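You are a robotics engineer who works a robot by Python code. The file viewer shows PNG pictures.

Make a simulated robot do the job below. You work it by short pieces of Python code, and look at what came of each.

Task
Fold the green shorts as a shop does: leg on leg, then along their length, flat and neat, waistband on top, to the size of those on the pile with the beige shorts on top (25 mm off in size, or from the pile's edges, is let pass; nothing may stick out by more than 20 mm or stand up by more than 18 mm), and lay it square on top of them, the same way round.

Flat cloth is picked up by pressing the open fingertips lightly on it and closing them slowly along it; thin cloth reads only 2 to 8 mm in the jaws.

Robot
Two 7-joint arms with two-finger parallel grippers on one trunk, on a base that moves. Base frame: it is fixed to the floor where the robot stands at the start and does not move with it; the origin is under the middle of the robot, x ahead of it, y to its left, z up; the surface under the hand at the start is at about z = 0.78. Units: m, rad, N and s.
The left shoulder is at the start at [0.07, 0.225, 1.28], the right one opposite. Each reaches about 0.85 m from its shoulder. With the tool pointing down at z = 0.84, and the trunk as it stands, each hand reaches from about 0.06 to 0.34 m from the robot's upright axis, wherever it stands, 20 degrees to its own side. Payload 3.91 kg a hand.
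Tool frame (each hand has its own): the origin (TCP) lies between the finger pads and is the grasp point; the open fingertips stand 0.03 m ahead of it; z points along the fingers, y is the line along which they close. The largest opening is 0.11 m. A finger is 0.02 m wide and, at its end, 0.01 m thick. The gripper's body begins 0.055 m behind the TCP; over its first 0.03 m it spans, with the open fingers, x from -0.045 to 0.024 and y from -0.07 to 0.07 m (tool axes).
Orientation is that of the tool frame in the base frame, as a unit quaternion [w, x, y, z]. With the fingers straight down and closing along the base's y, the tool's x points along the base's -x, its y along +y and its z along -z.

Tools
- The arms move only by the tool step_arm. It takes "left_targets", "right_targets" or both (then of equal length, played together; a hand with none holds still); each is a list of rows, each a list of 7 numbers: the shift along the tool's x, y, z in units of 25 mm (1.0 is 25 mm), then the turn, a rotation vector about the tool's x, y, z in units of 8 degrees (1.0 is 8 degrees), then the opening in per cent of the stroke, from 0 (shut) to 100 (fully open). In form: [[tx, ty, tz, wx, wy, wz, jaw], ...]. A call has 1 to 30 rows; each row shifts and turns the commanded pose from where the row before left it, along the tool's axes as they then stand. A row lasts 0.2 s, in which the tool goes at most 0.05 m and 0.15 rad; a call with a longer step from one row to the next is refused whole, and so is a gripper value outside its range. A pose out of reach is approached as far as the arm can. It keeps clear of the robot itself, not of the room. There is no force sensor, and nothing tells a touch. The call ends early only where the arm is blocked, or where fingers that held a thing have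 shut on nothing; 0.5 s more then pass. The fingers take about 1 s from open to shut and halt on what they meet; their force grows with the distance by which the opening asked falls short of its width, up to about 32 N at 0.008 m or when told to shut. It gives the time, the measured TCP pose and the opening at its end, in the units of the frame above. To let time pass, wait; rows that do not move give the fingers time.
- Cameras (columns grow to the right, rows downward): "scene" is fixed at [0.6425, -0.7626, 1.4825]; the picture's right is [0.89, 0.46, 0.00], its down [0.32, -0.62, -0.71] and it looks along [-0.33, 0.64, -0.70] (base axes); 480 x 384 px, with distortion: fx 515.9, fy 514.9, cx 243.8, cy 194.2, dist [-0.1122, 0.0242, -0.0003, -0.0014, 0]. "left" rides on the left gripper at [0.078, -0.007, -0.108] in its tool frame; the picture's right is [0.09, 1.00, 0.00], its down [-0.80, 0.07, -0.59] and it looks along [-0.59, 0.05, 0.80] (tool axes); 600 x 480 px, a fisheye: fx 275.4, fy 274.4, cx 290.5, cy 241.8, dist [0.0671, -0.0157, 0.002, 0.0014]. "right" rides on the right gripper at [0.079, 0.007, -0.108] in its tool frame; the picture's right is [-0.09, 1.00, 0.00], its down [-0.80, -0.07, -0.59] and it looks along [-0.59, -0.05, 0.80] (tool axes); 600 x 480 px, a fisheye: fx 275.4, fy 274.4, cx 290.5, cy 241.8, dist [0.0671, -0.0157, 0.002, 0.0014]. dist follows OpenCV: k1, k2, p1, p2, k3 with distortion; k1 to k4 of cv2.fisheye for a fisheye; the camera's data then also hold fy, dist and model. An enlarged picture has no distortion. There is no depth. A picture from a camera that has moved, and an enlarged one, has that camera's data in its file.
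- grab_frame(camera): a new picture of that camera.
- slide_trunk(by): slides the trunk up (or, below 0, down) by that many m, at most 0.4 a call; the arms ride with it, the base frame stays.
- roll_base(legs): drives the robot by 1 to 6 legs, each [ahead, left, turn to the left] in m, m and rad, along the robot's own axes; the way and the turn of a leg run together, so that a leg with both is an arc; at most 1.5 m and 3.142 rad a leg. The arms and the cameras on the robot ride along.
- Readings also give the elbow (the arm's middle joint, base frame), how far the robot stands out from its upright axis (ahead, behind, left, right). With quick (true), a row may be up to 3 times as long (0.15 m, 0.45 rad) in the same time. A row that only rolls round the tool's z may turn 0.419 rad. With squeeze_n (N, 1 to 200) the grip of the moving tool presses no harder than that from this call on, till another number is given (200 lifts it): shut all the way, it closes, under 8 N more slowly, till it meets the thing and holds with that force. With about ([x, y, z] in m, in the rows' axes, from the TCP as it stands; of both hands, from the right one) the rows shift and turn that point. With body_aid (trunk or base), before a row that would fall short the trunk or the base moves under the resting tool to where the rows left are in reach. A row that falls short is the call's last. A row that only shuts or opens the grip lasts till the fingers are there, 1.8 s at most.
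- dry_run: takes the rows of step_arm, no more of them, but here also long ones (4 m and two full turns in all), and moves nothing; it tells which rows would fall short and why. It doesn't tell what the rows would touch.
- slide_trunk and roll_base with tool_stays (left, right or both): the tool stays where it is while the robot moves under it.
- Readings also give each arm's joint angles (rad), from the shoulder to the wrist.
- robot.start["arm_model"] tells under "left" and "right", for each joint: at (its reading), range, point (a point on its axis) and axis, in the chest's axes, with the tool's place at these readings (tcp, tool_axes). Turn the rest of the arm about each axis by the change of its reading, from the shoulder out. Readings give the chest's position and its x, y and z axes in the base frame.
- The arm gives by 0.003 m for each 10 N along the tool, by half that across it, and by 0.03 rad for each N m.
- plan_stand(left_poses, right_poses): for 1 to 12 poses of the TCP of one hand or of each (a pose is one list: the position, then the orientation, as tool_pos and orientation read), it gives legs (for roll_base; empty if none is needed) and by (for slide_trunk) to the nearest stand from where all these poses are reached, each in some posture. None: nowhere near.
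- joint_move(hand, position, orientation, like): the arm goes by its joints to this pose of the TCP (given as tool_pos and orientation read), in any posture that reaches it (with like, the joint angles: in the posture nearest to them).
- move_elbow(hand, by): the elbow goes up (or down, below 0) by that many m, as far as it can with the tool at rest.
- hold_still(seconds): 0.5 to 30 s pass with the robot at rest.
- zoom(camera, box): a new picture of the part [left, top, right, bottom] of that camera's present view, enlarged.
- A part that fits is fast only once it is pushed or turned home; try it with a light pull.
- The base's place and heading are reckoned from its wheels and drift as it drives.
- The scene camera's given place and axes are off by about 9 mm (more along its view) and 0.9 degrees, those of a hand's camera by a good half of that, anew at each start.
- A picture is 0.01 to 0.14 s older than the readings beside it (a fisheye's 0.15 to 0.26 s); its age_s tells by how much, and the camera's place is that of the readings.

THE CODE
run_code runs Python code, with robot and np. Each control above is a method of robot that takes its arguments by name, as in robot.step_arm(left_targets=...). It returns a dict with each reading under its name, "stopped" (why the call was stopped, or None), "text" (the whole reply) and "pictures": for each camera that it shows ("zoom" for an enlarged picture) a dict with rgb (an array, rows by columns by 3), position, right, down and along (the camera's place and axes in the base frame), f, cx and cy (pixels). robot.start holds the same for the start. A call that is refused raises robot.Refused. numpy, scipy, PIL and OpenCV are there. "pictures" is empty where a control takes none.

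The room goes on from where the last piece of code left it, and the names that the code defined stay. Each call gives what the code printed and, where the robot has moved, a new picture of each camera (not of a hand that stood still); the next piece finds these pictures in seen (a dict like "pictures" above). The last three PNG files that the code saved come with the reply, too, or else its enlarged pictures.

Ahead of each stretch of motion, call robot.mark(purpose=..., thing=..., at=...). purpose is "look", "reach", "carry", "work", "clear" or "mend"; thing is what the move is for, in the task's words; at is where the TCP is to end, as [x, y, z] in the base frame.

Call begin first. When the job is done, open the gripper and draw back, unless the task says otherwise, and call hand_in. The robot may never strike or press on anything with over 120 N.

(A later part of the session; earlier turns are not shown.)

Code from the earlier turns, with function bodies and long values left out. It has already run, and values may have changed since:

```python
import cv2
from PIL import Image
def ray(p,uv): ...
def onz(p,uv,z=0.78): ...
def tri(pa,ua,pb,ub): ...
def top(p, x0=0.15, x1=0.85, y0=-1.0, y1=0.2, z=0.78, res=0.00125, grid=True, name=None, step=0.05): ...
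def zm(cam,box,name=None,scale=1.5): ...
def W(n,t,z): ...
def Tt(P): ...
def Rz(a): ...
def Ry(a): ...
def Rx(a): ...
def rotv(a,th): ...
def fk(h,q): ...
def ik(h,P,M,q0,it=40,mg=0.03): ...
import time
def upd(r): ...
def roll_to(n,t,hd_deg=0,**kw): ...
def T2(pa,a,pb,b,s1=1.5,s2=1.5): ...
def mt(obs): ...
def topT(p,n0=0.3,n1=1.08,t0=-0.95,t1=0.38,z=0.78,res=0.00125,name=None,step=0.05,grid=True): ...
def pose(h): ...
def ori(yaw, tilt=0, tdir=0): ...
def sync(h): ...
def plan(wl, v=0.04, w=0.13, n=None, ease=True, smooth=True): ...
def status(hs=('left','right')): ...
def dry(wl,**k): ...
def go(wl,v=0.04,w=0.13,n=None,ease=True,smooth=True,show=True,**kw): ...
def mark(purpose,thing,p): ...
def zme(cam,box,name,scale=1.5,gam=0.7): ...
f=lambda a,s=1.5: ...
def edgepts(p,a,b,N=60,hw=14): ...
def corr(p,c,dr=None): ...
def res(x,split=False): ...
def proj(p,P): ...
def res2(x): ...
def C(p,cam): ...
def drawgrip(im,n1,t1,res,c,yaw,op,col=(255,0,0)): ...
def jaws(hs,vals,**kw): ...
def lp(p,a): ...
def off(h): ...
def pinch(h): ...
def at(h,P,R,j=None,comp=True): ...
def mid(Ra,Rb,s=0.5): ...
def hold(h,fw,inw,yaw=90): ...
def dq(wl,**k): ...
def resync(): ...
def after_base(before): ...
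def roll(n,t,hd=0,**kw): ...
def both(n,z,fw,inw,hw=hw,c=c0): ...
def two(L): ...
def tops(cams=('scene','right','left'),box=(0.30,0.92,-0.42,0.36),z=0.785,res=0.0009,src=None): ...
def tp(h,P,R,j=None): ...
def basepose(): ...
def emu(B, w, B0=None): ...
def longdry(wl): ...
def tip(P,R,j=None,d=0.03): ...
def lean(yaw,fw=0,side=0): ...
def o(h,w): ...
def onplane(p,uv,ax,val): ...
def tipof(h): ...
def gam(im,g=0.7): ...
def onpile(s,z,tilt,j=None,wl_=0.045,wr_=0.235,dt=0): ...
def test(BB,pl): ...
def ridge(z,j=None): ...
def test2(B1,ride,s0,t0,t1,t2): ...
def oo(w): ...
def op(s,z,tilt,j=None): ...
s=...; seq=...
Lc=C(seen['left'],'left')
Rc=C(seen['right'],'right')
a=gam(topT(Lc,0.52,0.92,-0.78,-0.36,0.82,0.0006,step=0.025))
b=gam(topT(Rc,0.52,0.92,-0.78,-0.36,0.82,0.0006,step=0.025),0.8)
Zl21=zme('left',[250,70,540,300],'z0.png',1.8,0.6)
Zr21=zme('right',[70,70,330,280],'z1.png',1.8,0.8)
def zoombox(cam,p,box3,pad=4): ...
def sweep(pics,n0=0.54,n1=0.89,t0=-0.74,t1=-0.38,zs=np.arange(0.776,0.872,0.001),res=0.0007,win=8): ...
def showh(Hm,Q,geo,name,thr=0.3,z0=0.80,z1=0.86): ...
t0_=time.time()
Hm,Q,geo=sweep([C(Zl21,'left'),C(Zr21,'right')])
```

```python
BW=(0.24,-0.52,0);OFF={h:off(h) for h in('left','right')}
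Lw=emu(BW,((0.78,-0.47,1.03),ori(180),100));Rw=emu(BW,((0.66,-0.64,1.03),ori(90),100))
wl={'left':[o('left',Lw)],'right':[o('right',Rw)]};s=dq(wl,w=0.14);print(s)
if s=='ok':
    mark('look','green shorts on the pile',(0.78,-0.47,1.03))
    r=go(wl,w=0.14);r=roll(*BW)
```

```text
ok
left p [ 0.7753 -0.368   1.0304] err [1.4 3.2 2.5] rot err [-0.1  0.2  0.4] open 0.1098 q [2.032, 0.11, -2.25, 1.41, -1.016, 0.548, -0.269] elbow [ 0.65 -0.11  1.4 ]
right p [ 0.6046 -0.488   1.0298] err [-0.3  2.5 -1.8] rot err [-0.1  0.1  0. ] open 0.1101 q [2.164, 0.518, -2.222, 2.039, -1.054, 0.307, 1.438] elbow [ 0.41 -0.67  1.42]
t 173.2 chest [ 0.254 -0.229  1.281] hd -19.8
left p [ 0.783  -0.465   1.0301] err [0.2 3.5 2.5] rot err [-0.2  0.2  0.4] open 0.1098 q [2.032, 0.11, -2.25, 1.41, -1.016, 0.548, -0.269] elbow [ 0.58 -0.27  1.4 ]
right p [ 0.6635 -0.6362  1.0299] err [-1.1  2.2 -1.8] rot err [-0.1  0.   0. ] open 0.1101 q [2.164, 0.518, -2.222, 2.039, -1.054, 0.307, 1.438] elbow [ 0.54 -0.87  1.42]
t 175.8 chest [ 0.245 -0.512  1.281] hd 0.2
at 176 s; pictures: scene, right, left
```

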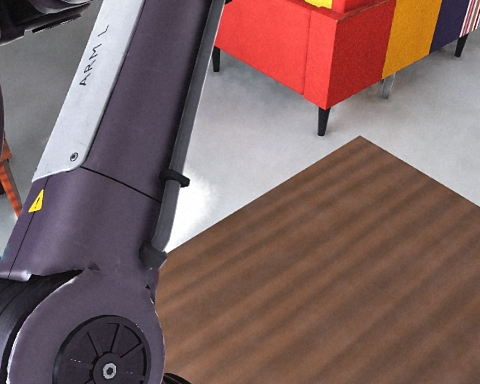

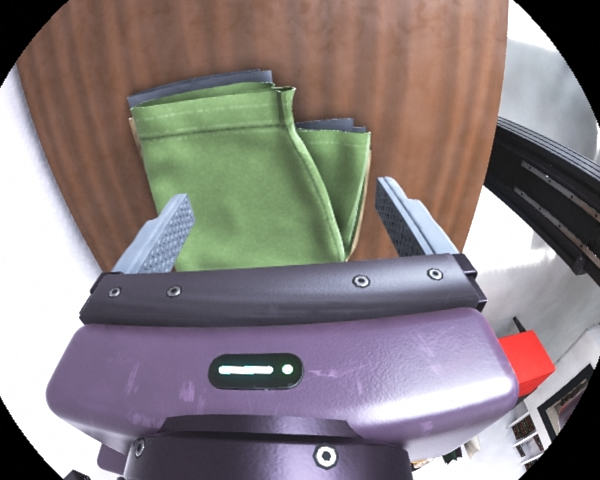

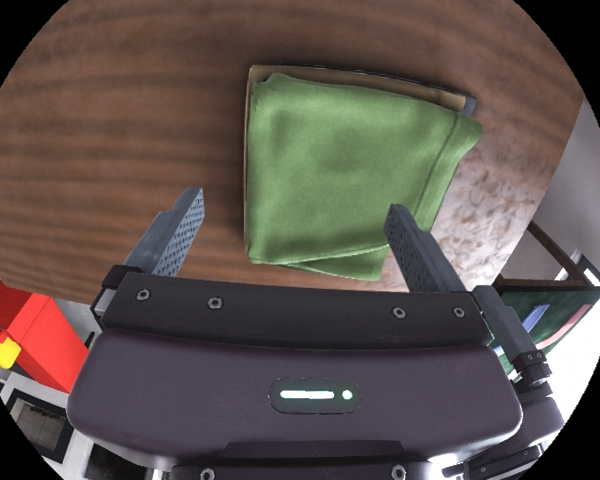

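```python
P22={k:dict(v) for k,v in seen.items()}
Zl22=zme('left',[235,50,495,295],'z0.png',1.8,0.7);Zr22=zme('right',[115,55,385,280],'z1.png',1.8,0.9)
Hm,Q,geo=sweep([C(Zl22,'left'),C(Zr22,'right')],zs=np.arange(0.80,0.868,0.001));showh(Hm,Q,geo,'a.png',0.25)
```

```text
at 176 s; pictures: z0.png, z1.png, a.png
```

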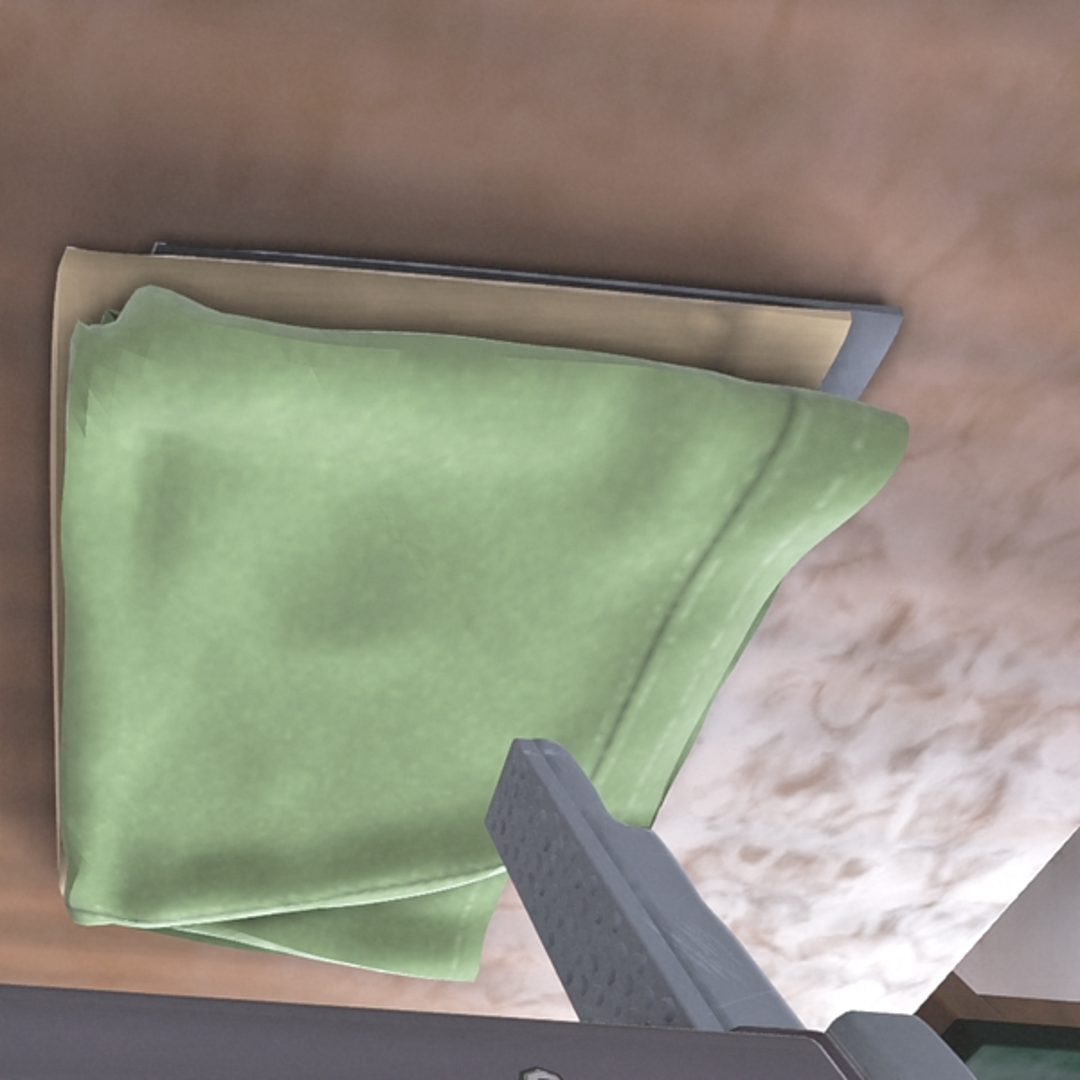

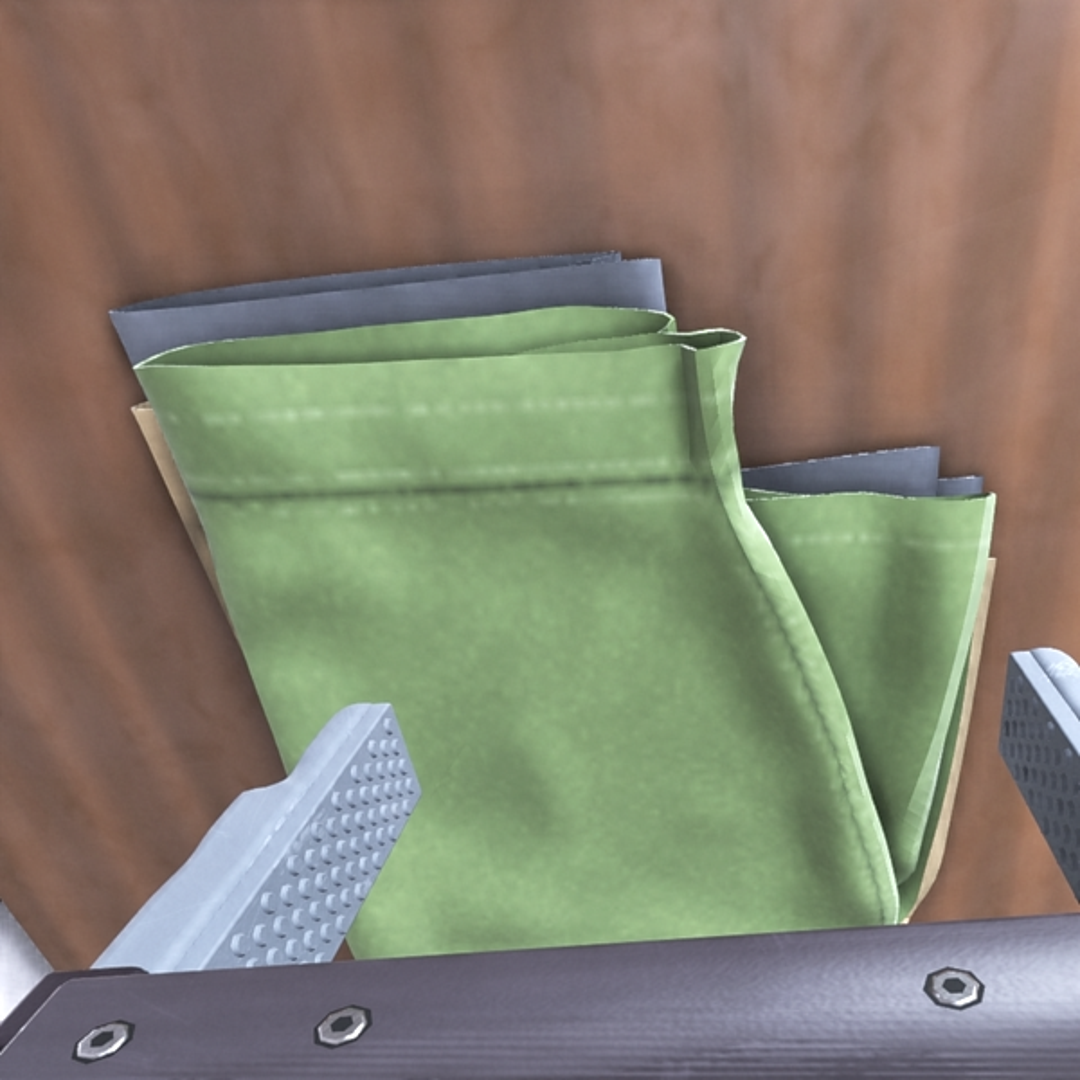

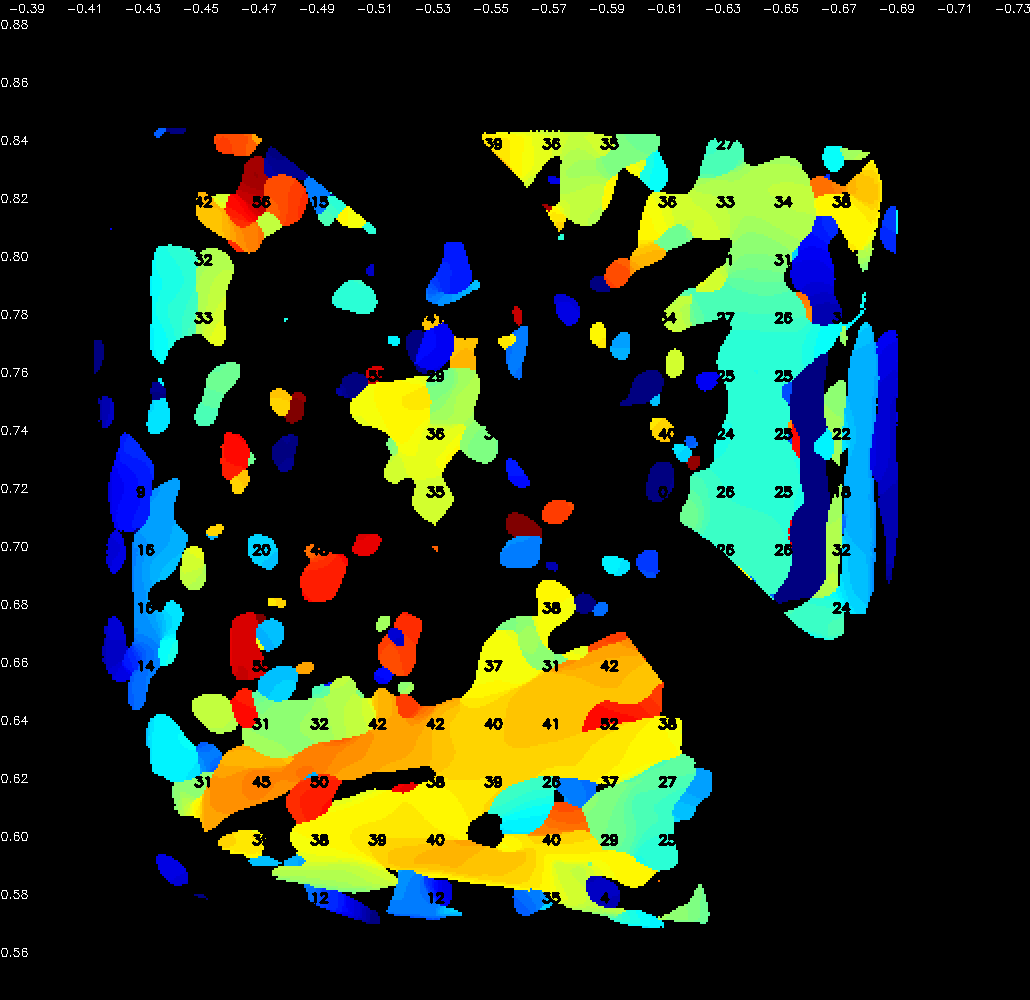

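```python
def shifted(p,d): q=dict(p);q['position']=p['position']+W(*d);return q
def align(pa,pb,box=(0.68,0.78,-0.60,-0.48),zs=np.arange(0.818,0.842,0.001)):
    bl=Tt(pb['position']-pa['position'])[:2];bl/=np.linalg.norm(bl);pp=np.array([-bl[1],bl[0],0]);sc=[]
    ds=np.arange(-0.008,0.0081,0.001)
    for d in ds:
        _,Q,_=sweep([pa,shifted(pb,pp*d)],*box,zs=zs);sc.append(Q[15:-15,15:-15].mean())
    sc=np.array(sc);i=int(np.clip(sc.argmax(),1,len(ds)-2));d=ds[i]+0.001*0.5*(sc[i-1]-sc[i+1])/(sc[i-1]-2*sc[i]+sc[i+1])
    print('offset',round(d,4),sc.round(2));return shifted(pb,pp*d)
A=C(Zl22,'left');B_=align(A,C(Zr22,'right'))
Hm,Q,geo=sweep([A,B_],zs=np.arange(0.80,0.868,0.001));showh(Hm,Q,geo,'a.png',0.25)
a=gam(topT(A,0.52,0.92,-0.74,-0.36,0.83,0.0006,step=0.025));b=gam(topT(B_,0.52,0.92,-0.74,-0.36,0.83,0.0006,step=0.025),0.9)
Image.fromarray(np.hstack([a,b])).save('b.png')
```

```text
offset -0.0037 [0.16 0.17 0.25 0.42 0.54 0.51 0.35 0.21 0.18 0.17 0.16 0.17 0.18 0.19 0.18 0.18 0.18]
at 176 s; pictures: a.png, b.png
```

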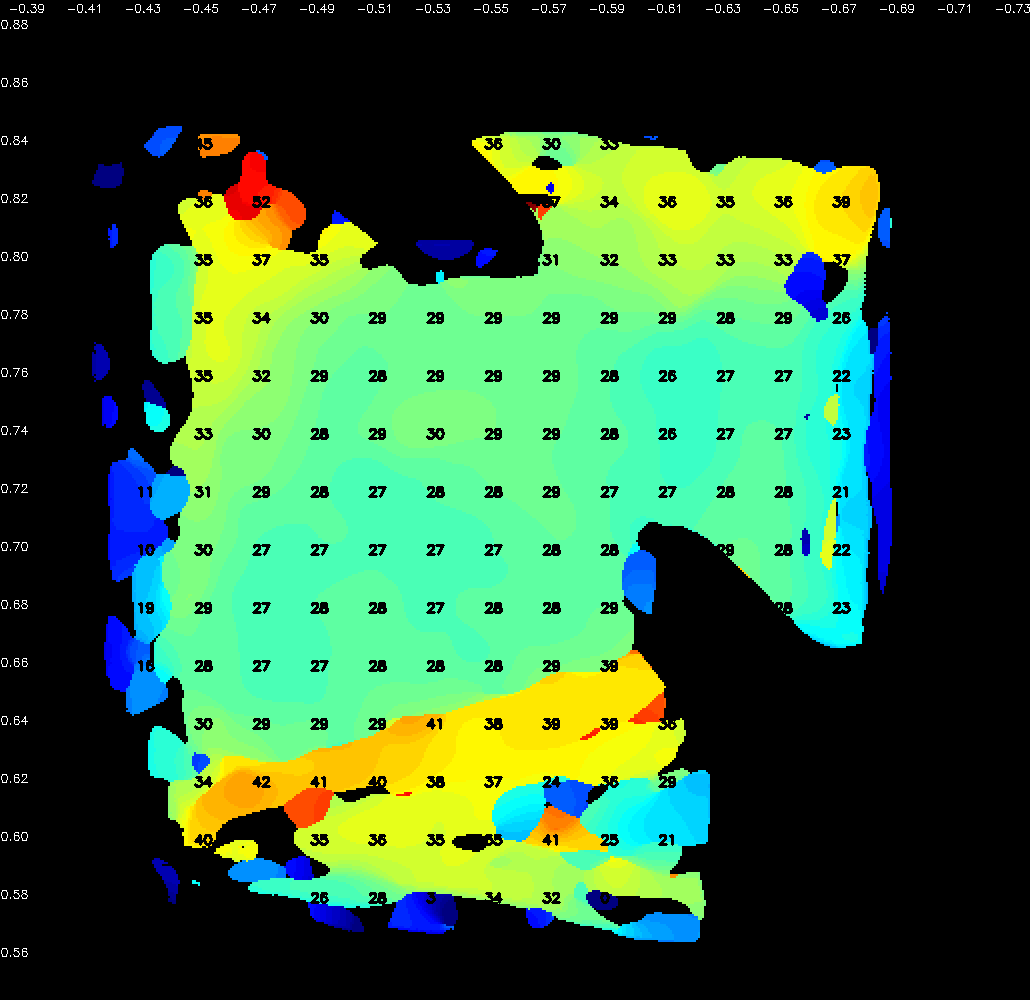

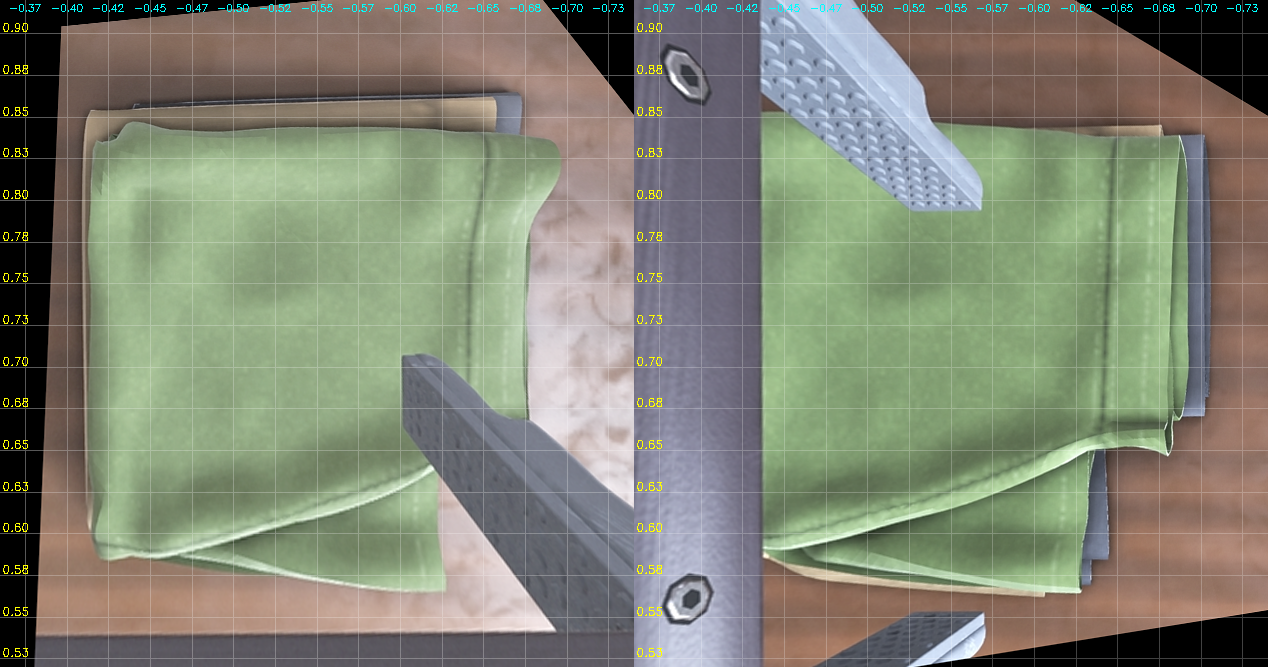

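```python
OFF={h:off(h) for h in('left','right')}
wl={'left':[o('left',tip((0.826,-0.603,0.87),ori(181),100)),o('left',tip((0.832,-0.606,0.835),ori(181),100)),o('left',tip((0.843,-0.606,0.817),ori(181),100)),o('left',tip((0.844,-0.606,0.809),ori(181),100))],
    'right':[o('right',((0.62,-0.65,1.02),ori(90),100))]+[(None,None,None)]*3}
s=dq(wl,v=0.03);print(s)
if s=='ok':
    mark('work','green shorts: press the centre fold flat',(0.844,-0.606,0.839))
    r=go({h:w[:2] for h,w in wl.items()},v=0.035)
    r=go({'left':wl['left'][2:]},v=0.008)
    print(tipof('left'))
    Zl=zme('left',[150,130,450,280],'z0.png',1.6,0.7)
```

```text
left hand would fall short: row 6, 7, 8, 9, 10 (row 6: the arm would meet the robot's body; short by 0.022 m a
at 176 s; pictures: scene
```

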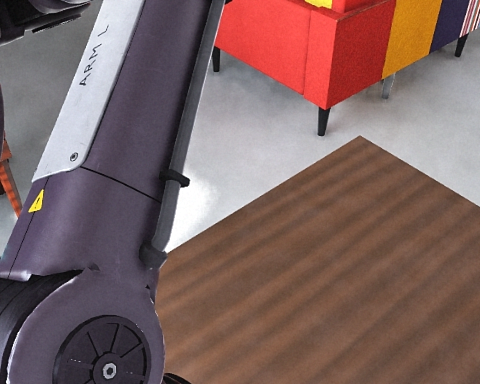

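```python
wl={'right':[o('right',tip((0.80,-0.62,0.89),ori(160),100)),o('right',tip((0.831,-0.606,0.842),ori(181),100)),o('right',tip((0.843,-0.606,0.817),ori(181),100)),o('right',tip((0.844,-0.606,0.809),ori(181),100))],
    'left':[o('left',((0.75,-0.40,1.02),ori(200),100)),o('left',((0.74,-0.385,1.01),ori(215),100)),(None,None,None),(None,None,None)]}
s=dq(wl,v=0.03,w=0.14);print(s)
if s=='ok':
    mark('work','green shorts: press the centre fold flat',(0.844,-0.606,0.839))
    r=go({h:w[:2] for h,w in wl.items()},v=0.035,w=0.14)
    r=go({'right':wl['right'][2:]},v=0.008)
    print(tipof('right'))
    Zr=zme('right',[140,130,440,280],'z0.png',1.6,0.8)
```

```text
ok
right p [ 0.8316 -0.6043  0.8719] err [-0.5  3.9 -1.9] rot err [-0.3 -0.2  0.2] open 0.1101 q [1.567, 0.112, -2.201, 0.974, -1.026, 0.325, -0.63] elbow [ 0.61 -0.75  1.27]
left p [ 0.7392 -0.3845  1.0098] err [-0.6  4.   2.3] rot err [-0.3  0.3  0.2] open 0.1098 q [2.012, 0.424, -2.199, 1.702, -1.084, 0.346, 0.272] elbow [ 0.57 -0.17  1.39]
t 179.4 chest [ 0.246 -0.51   1.282] hd 0.2
right p [ 0.8447 -0.6036  0.8487] err [-0.4  4.6  7.9] rot err [-0.2 -0.2  0.3] open 0.1098 q [1.468, 0.03, -2.203, 0.75, -1.031, 0.363, -0.73] elbow [ 0.61 -0.73  1.24]
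t 180.9 chest [ 0.242 -0.509  1.281] hd 0.2
[ 0.84481103 -0.60372903  0.8187003 ]
at 181 s; pictures: scene, right, left, z0.png
```

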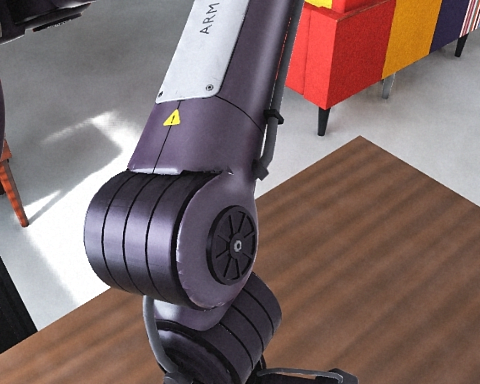

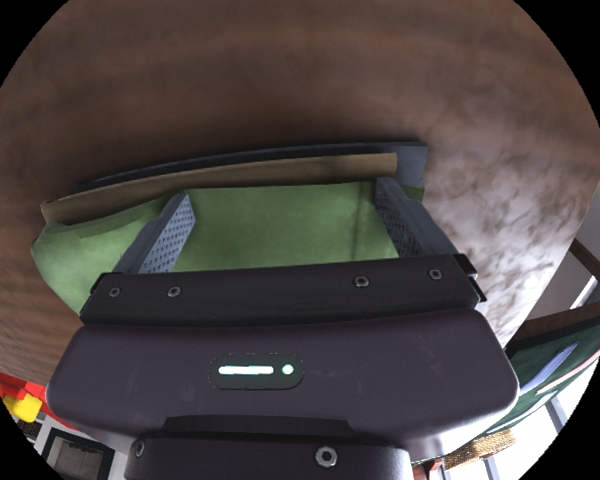

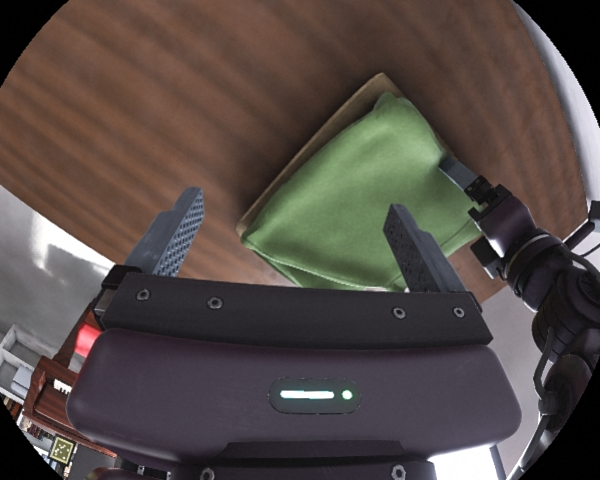

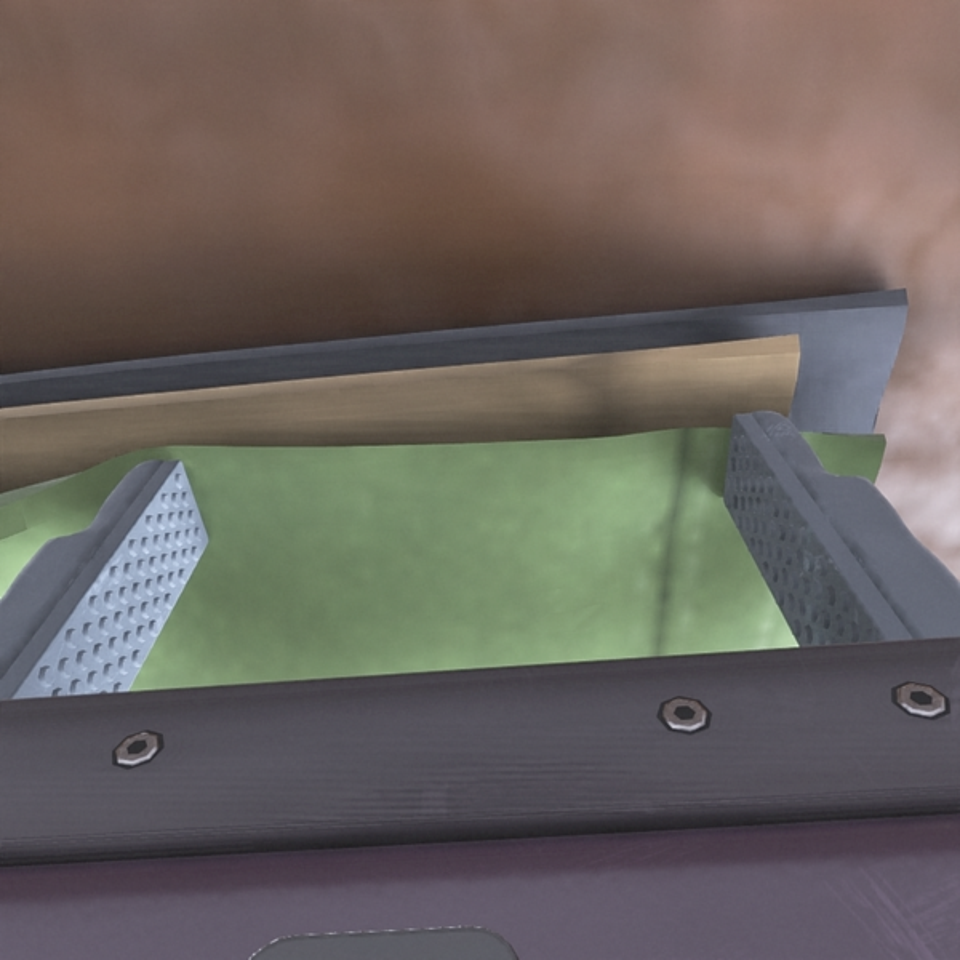

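```python
wl={'right':[o('right',tip((0.844,-0.606,0.835),ori(181),100)),o('right',tip((0.834,-0.575,0.862),ori(181),100)),o('right',tip((0.832,-0.546,0.852),ori(181),100))]}
s=dq({'right':wl['right']+[o('right',tip((0.843,-0.546,0.814),ori(181),100))]},v=0.02);print(s)
if s=='ok':
    r=go(wl,v=0.025)
    Zr23=zme('right',[60,110,480,280],'z0.png',1.8,0.8)
    Zl23=zme('left',[230,60,500,295],'z1.png',1.7,0.7)
    Image.fromarray(gam(topT(C(Zr23,'right'),0.76,0.90,-0.72,-0.40,0.82,0.0003,step=0.02))).save('a.png')
```

```text
ok
right p [ 0.8321 -0.5448  0.883 ] err [-1.   3.5 -0.8] rot err [-0.3 -0.2  0.1] open 0.1101 q [1.532, -0.04, -2.133, 0.824, -1.114, 0.328, -0.632] elbow [ 0.61 -0.7   1.26]
t 182.9 chest [ 0.246 -0.509  1.281] hd 0.2
at 183 s; pictures: scene, right, z0.png, z1.png, a.png
```

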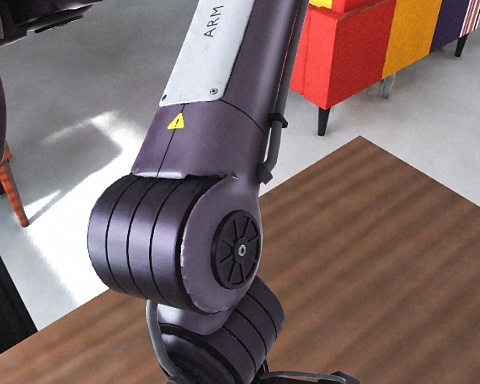

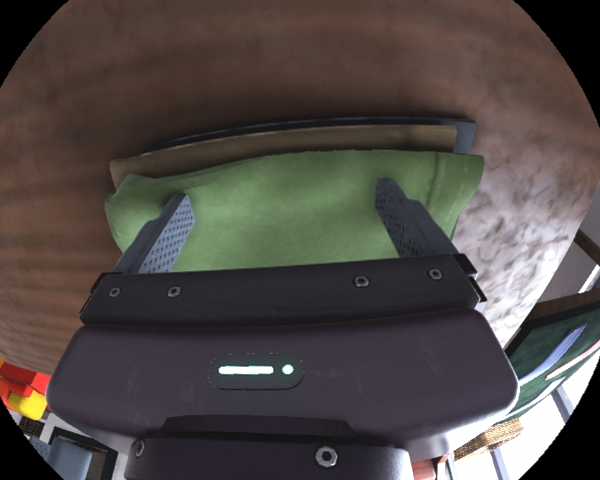

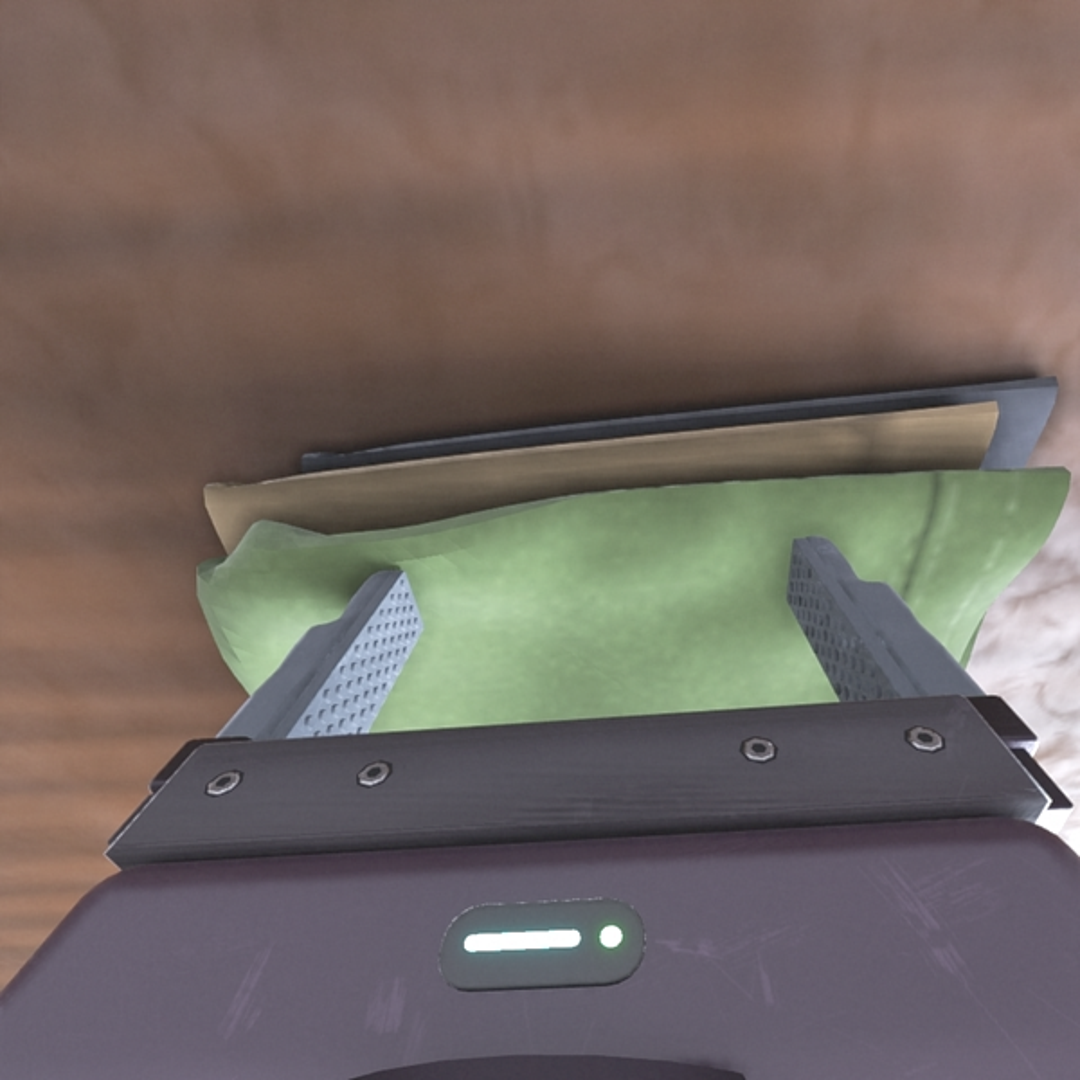

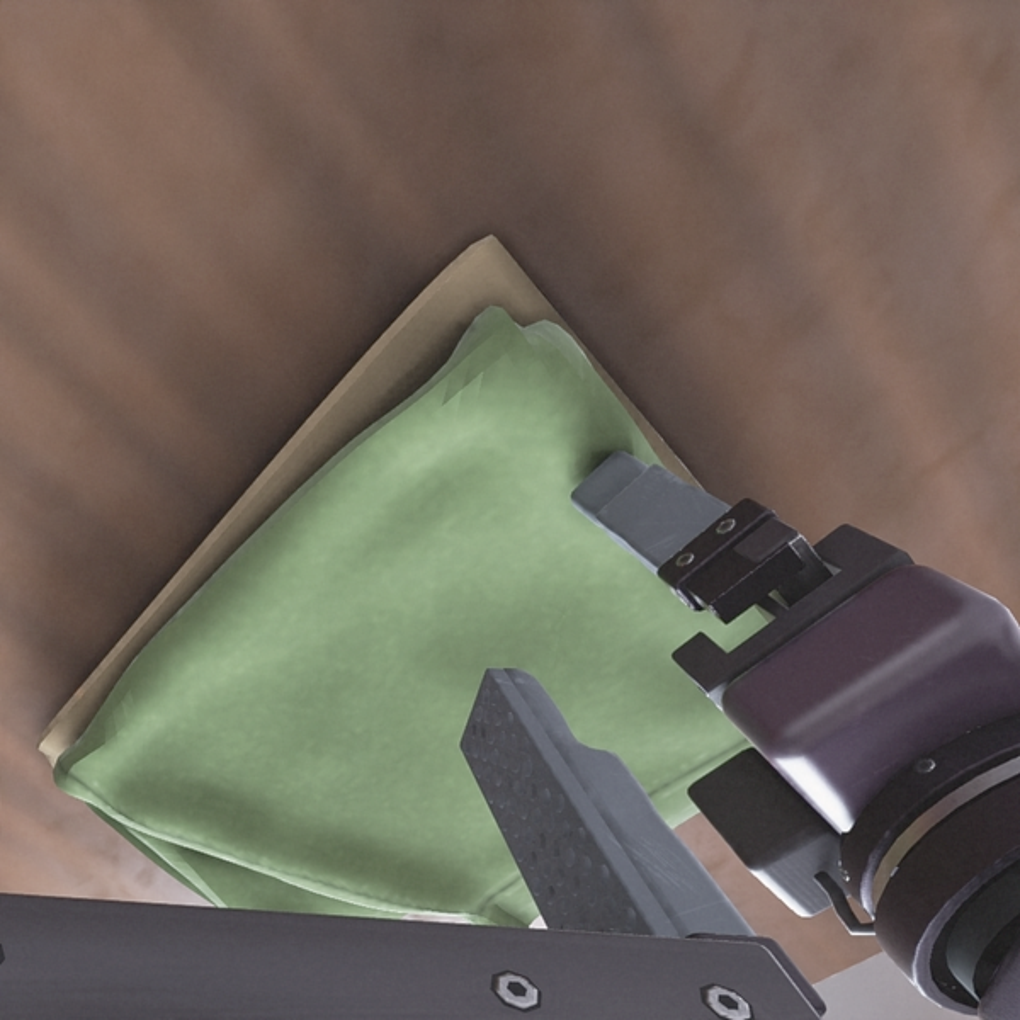

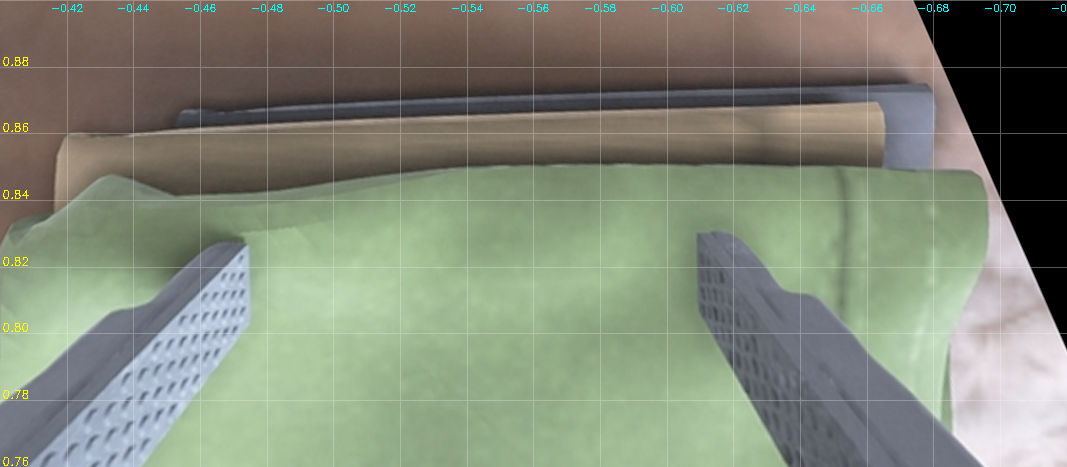

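```python
import inspect
status()
print(OFF)
pl=robot.grab_frame(camera='left')['pictures']['left']
pr=robot.grab_frame(camera='right')['pictures']['right']
from PIL import Image
Image.fromarray(pl['rgb']).save('l.png'); Image.fromarray(pr['rgb']).save('r.png')
```

```text
left p [ 0.7395 -0.3847  1.0094] err [-0.3  3.8  1.9] rot err [-0.3  0.3  0.2] open 0.1098 q [2.012, 0.422, -2.197, 1.7, -1.084, 0.346, 0.272] elbow [ 0.57 -0.17  1.39]
right p [ 0.8321 -0.5448  0.883 ] err [-1.   3.5 -0.8] rot err [-0.3 -0.2  0.1] open 0.1101 q [1.532, -0.04, -2.133, 0.824, -1.114, 0.328, -0.632] elbow [ 0.61 -0.7   1.26]
t 182.9 chest [ 0.246 -0.509  1.281] hd 0.2
{'left': array([0.00020223, 0.00346911, 0.00252042]), 'right': array([-0.00108186,  0.00224224, -0.00183823])}
at 183 s; pictures: l.png, r.png
```

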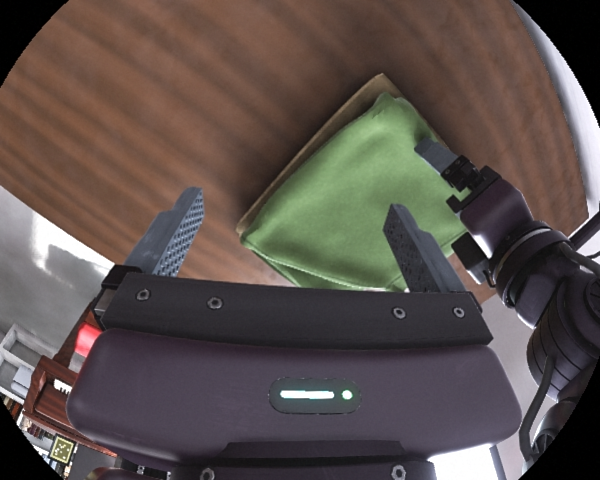

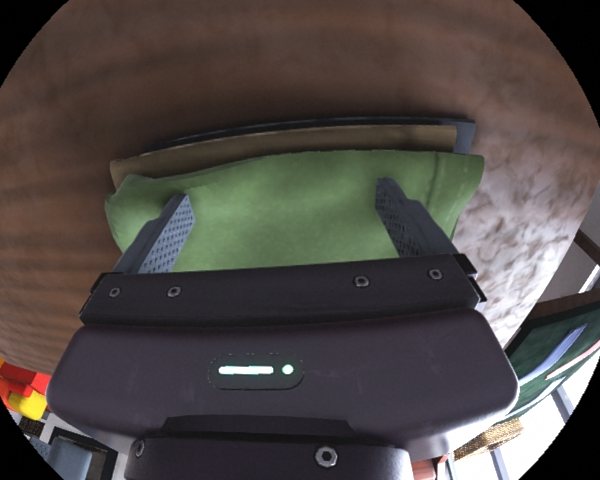

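```python
mark('work','green shorts: press the centre fold flat',(0.841,-0.546,0.845))
R=ori(181)
w=[o('right',tip((0.833,-0.546,0.835),R,100)),o('right',tip((0.841,-0.546,0.820),R,100)),o('right',tip((0.841,-0.546,0.8155),R,100))]
print(dq({'right':w},v=0.012))
r=go({'right':w},v=0.012)
print(tipof('right'))
Z=zme('left',[235,50,495,295],'z0.png',1.3,0.8)
```

```text
ok
right p [ 0.8416 -0.5444  0.8497] err [-0.5  3.8  2.4] rot err [0.3 0.1 0.5] open 0.1098 q [1.429, -0.138, -2.211, 0.595, -1.065, 0.412, -0.702] elbow [ 0.6  -0.68  1.23]
t 184.4 chest [ 0.244 -0.51   1.281] hd 0.2
[ 0.84157658 -0.54423602  0.81970054]
at 185 s; pictures: scene, right, z0.png
```

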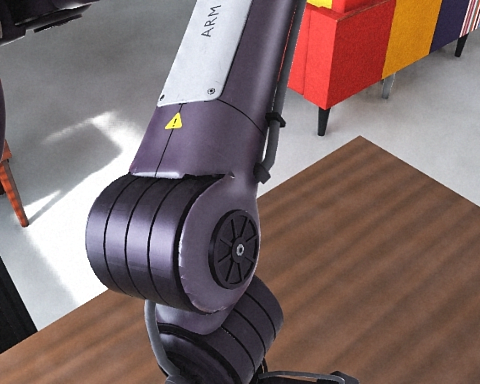

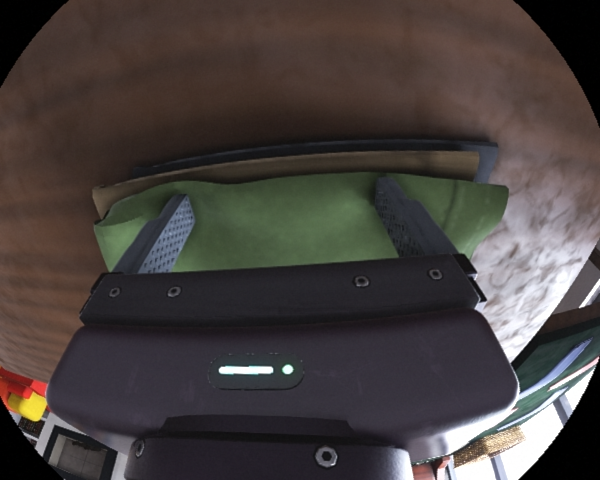

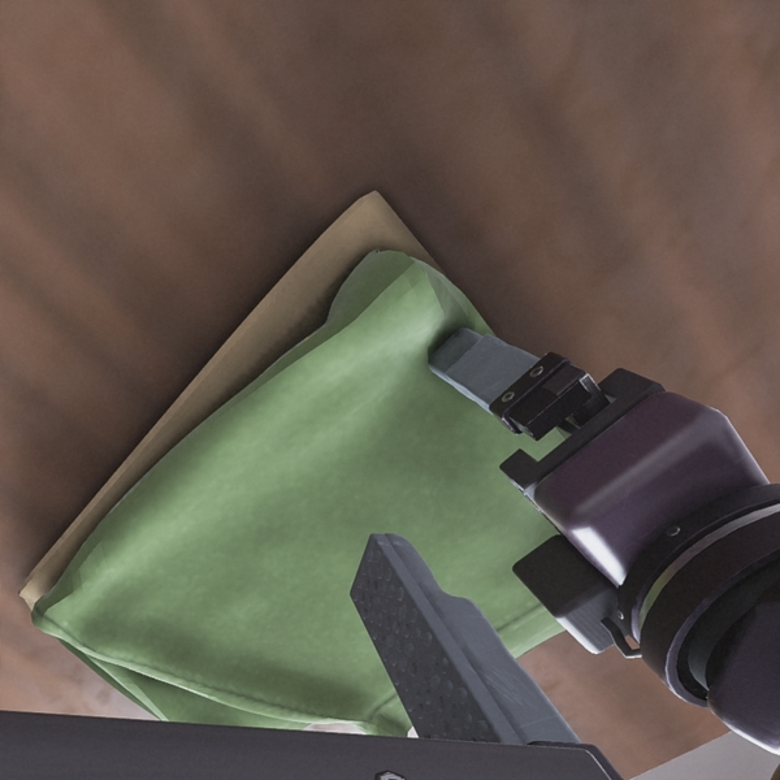

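```python
R=ori(181)
w=[o('right',tip((0.839,-0.544,0.850),R,100)),o('right',tip((0.828,-0.502,0.860),R,100))]
print(dq({'right':w+[o('right',tip((0.836,-0.50,0.817),R,100))]},v=0.02))
mark('work','green shorts: press the centre fold flat',(0.828,-0.502,0.89))
r=go({'right':w},v=0.02)
print(tipof('right'))
Z=zme('left',[235,50,495,295],'z0.png',1.3,0.8)
```

```text
ok
right p [ 0.8287 -0.5001  0.8903] err [-0.4  4.2 -1.5] rot err [-0.4 -0.2  0.2] open 0.1101 q [1.513, -0.178, -2.138, 0.688, -1.15, 0.372, -0.621] elbow [ 0.6  -0.66  1.25]
t 186.1 chest [ 0.246 -0.509  1.281] hd 0.2
[ 0.82878312 -0.5002831   0.86030102]
at 186 s; pictures: scene, right, z0.png
```

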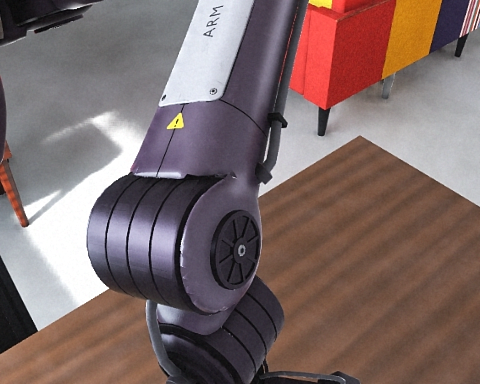

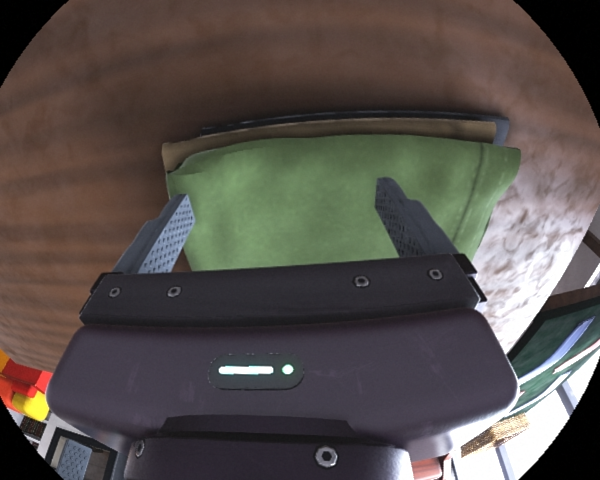

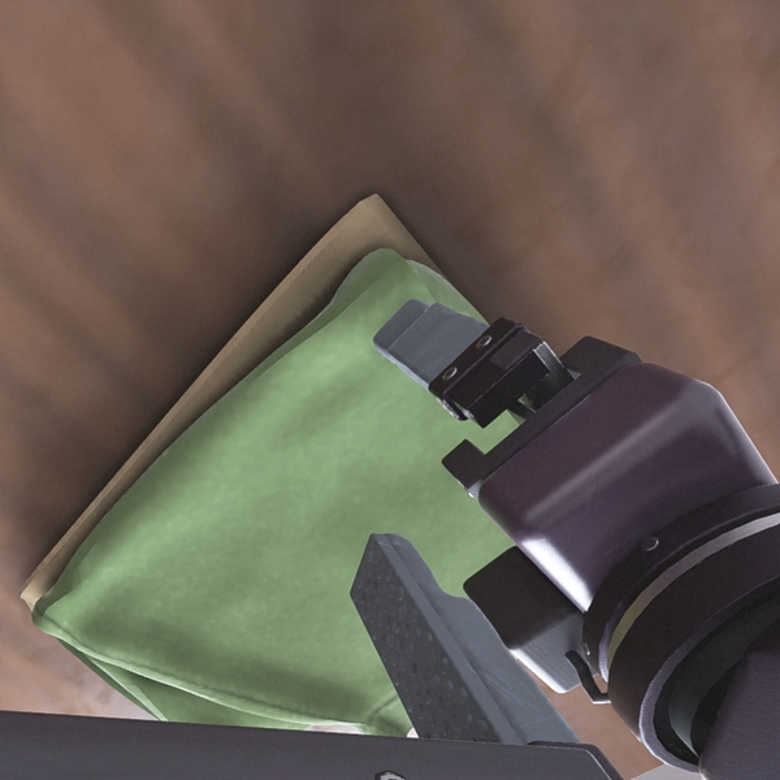

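```python
Zr=zme('right',[140,95,300,255],'z1.png',1.3,0.7)
A=C(Z,'left');B_=C(Zr,'right')
a=topT(A,0.74,0.89,-0.53,-0.38,0.828,0.00025,step=0.01);b=topT(B_,0.74,0.89,-0.53,-0.38,0.828,0.00025,step=0.01)
Image.fromarray(np.hstack([a,b])).save('a.png')
```

```text
at 186 s; pictures: z1.png, a.png
```

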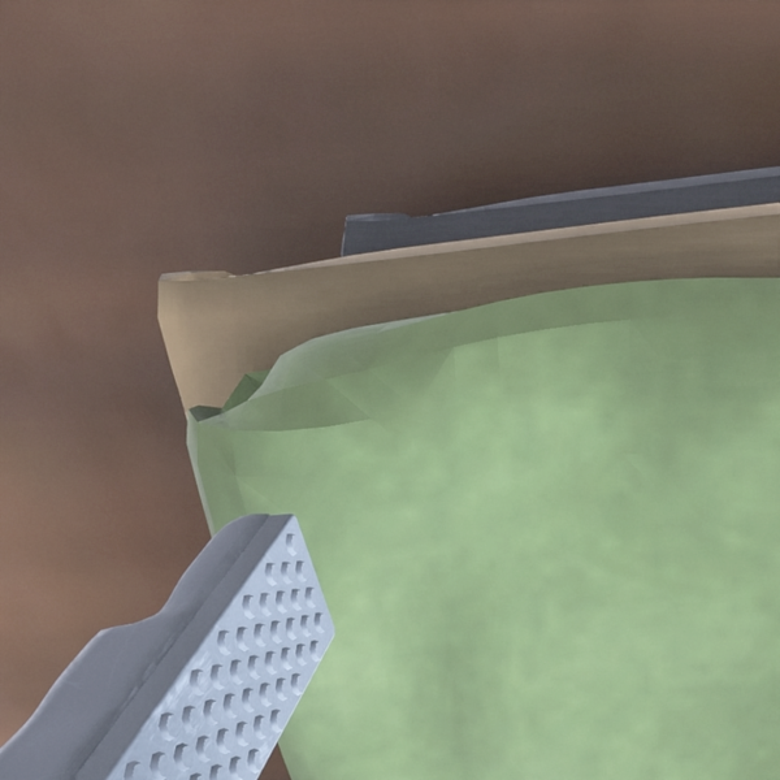

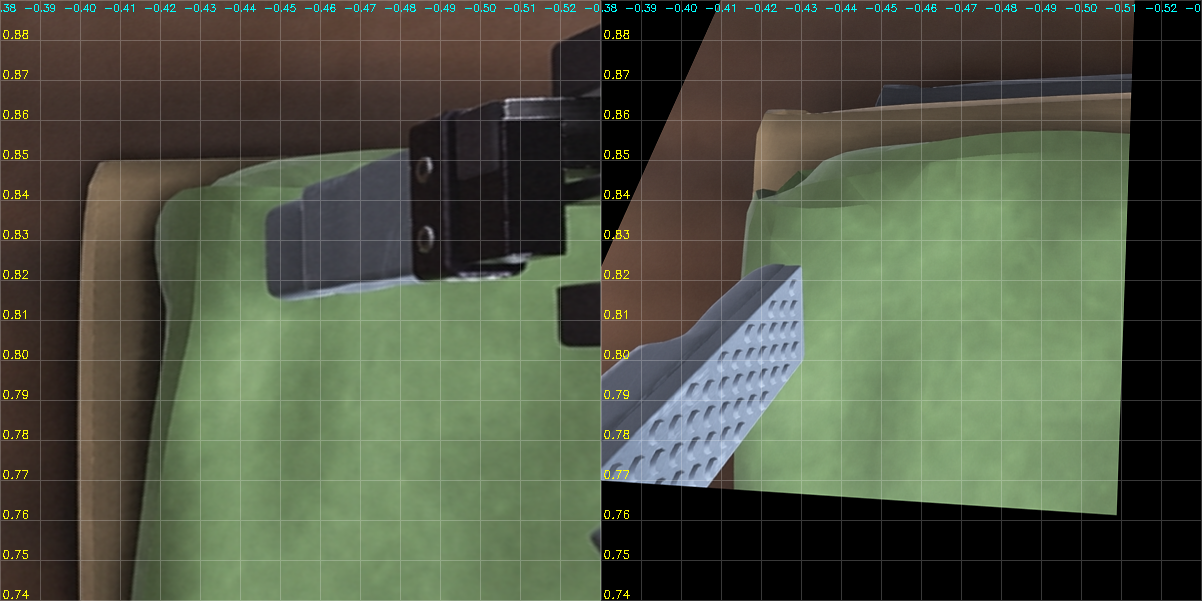

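```python
R=ori(181)
w=[o('right',tip((0.832,-0.500,0.840),R,100)),o('right',tip((0.836,-0.498,0.824),R,100)),o('right',tip((0.836,-0.498,0.818),R,100))]
print(dq({'right':w},v=0.012))
mark('work','green shorts: press the folded corner flat',(0.836,-0.498,0.85))
r=go({'right':w},v=0.012)
print(tipof('right'))
Z=zme('left',[235,50,495,295],'z0.png',1.3,0.8)
```

```text
ok
right p [ 0.8368 -0.4962  0.8519] err [-0.3  4.1  2.1] rot err [ 0.2 -0.2  0.5] open 0.1101 q [1.018, -0.197, -0.527, 0.387, -1.066, -1.173, -1.679] elbow [ 0.57 -0.66  1.14]
t 189.8 chest [ 0.244 -0.509  1.282] hd 0.2
[ 0.8369295  -0.49610594  0.8219003 ]
at 190 s; pictures: scene, right, z0.png
```

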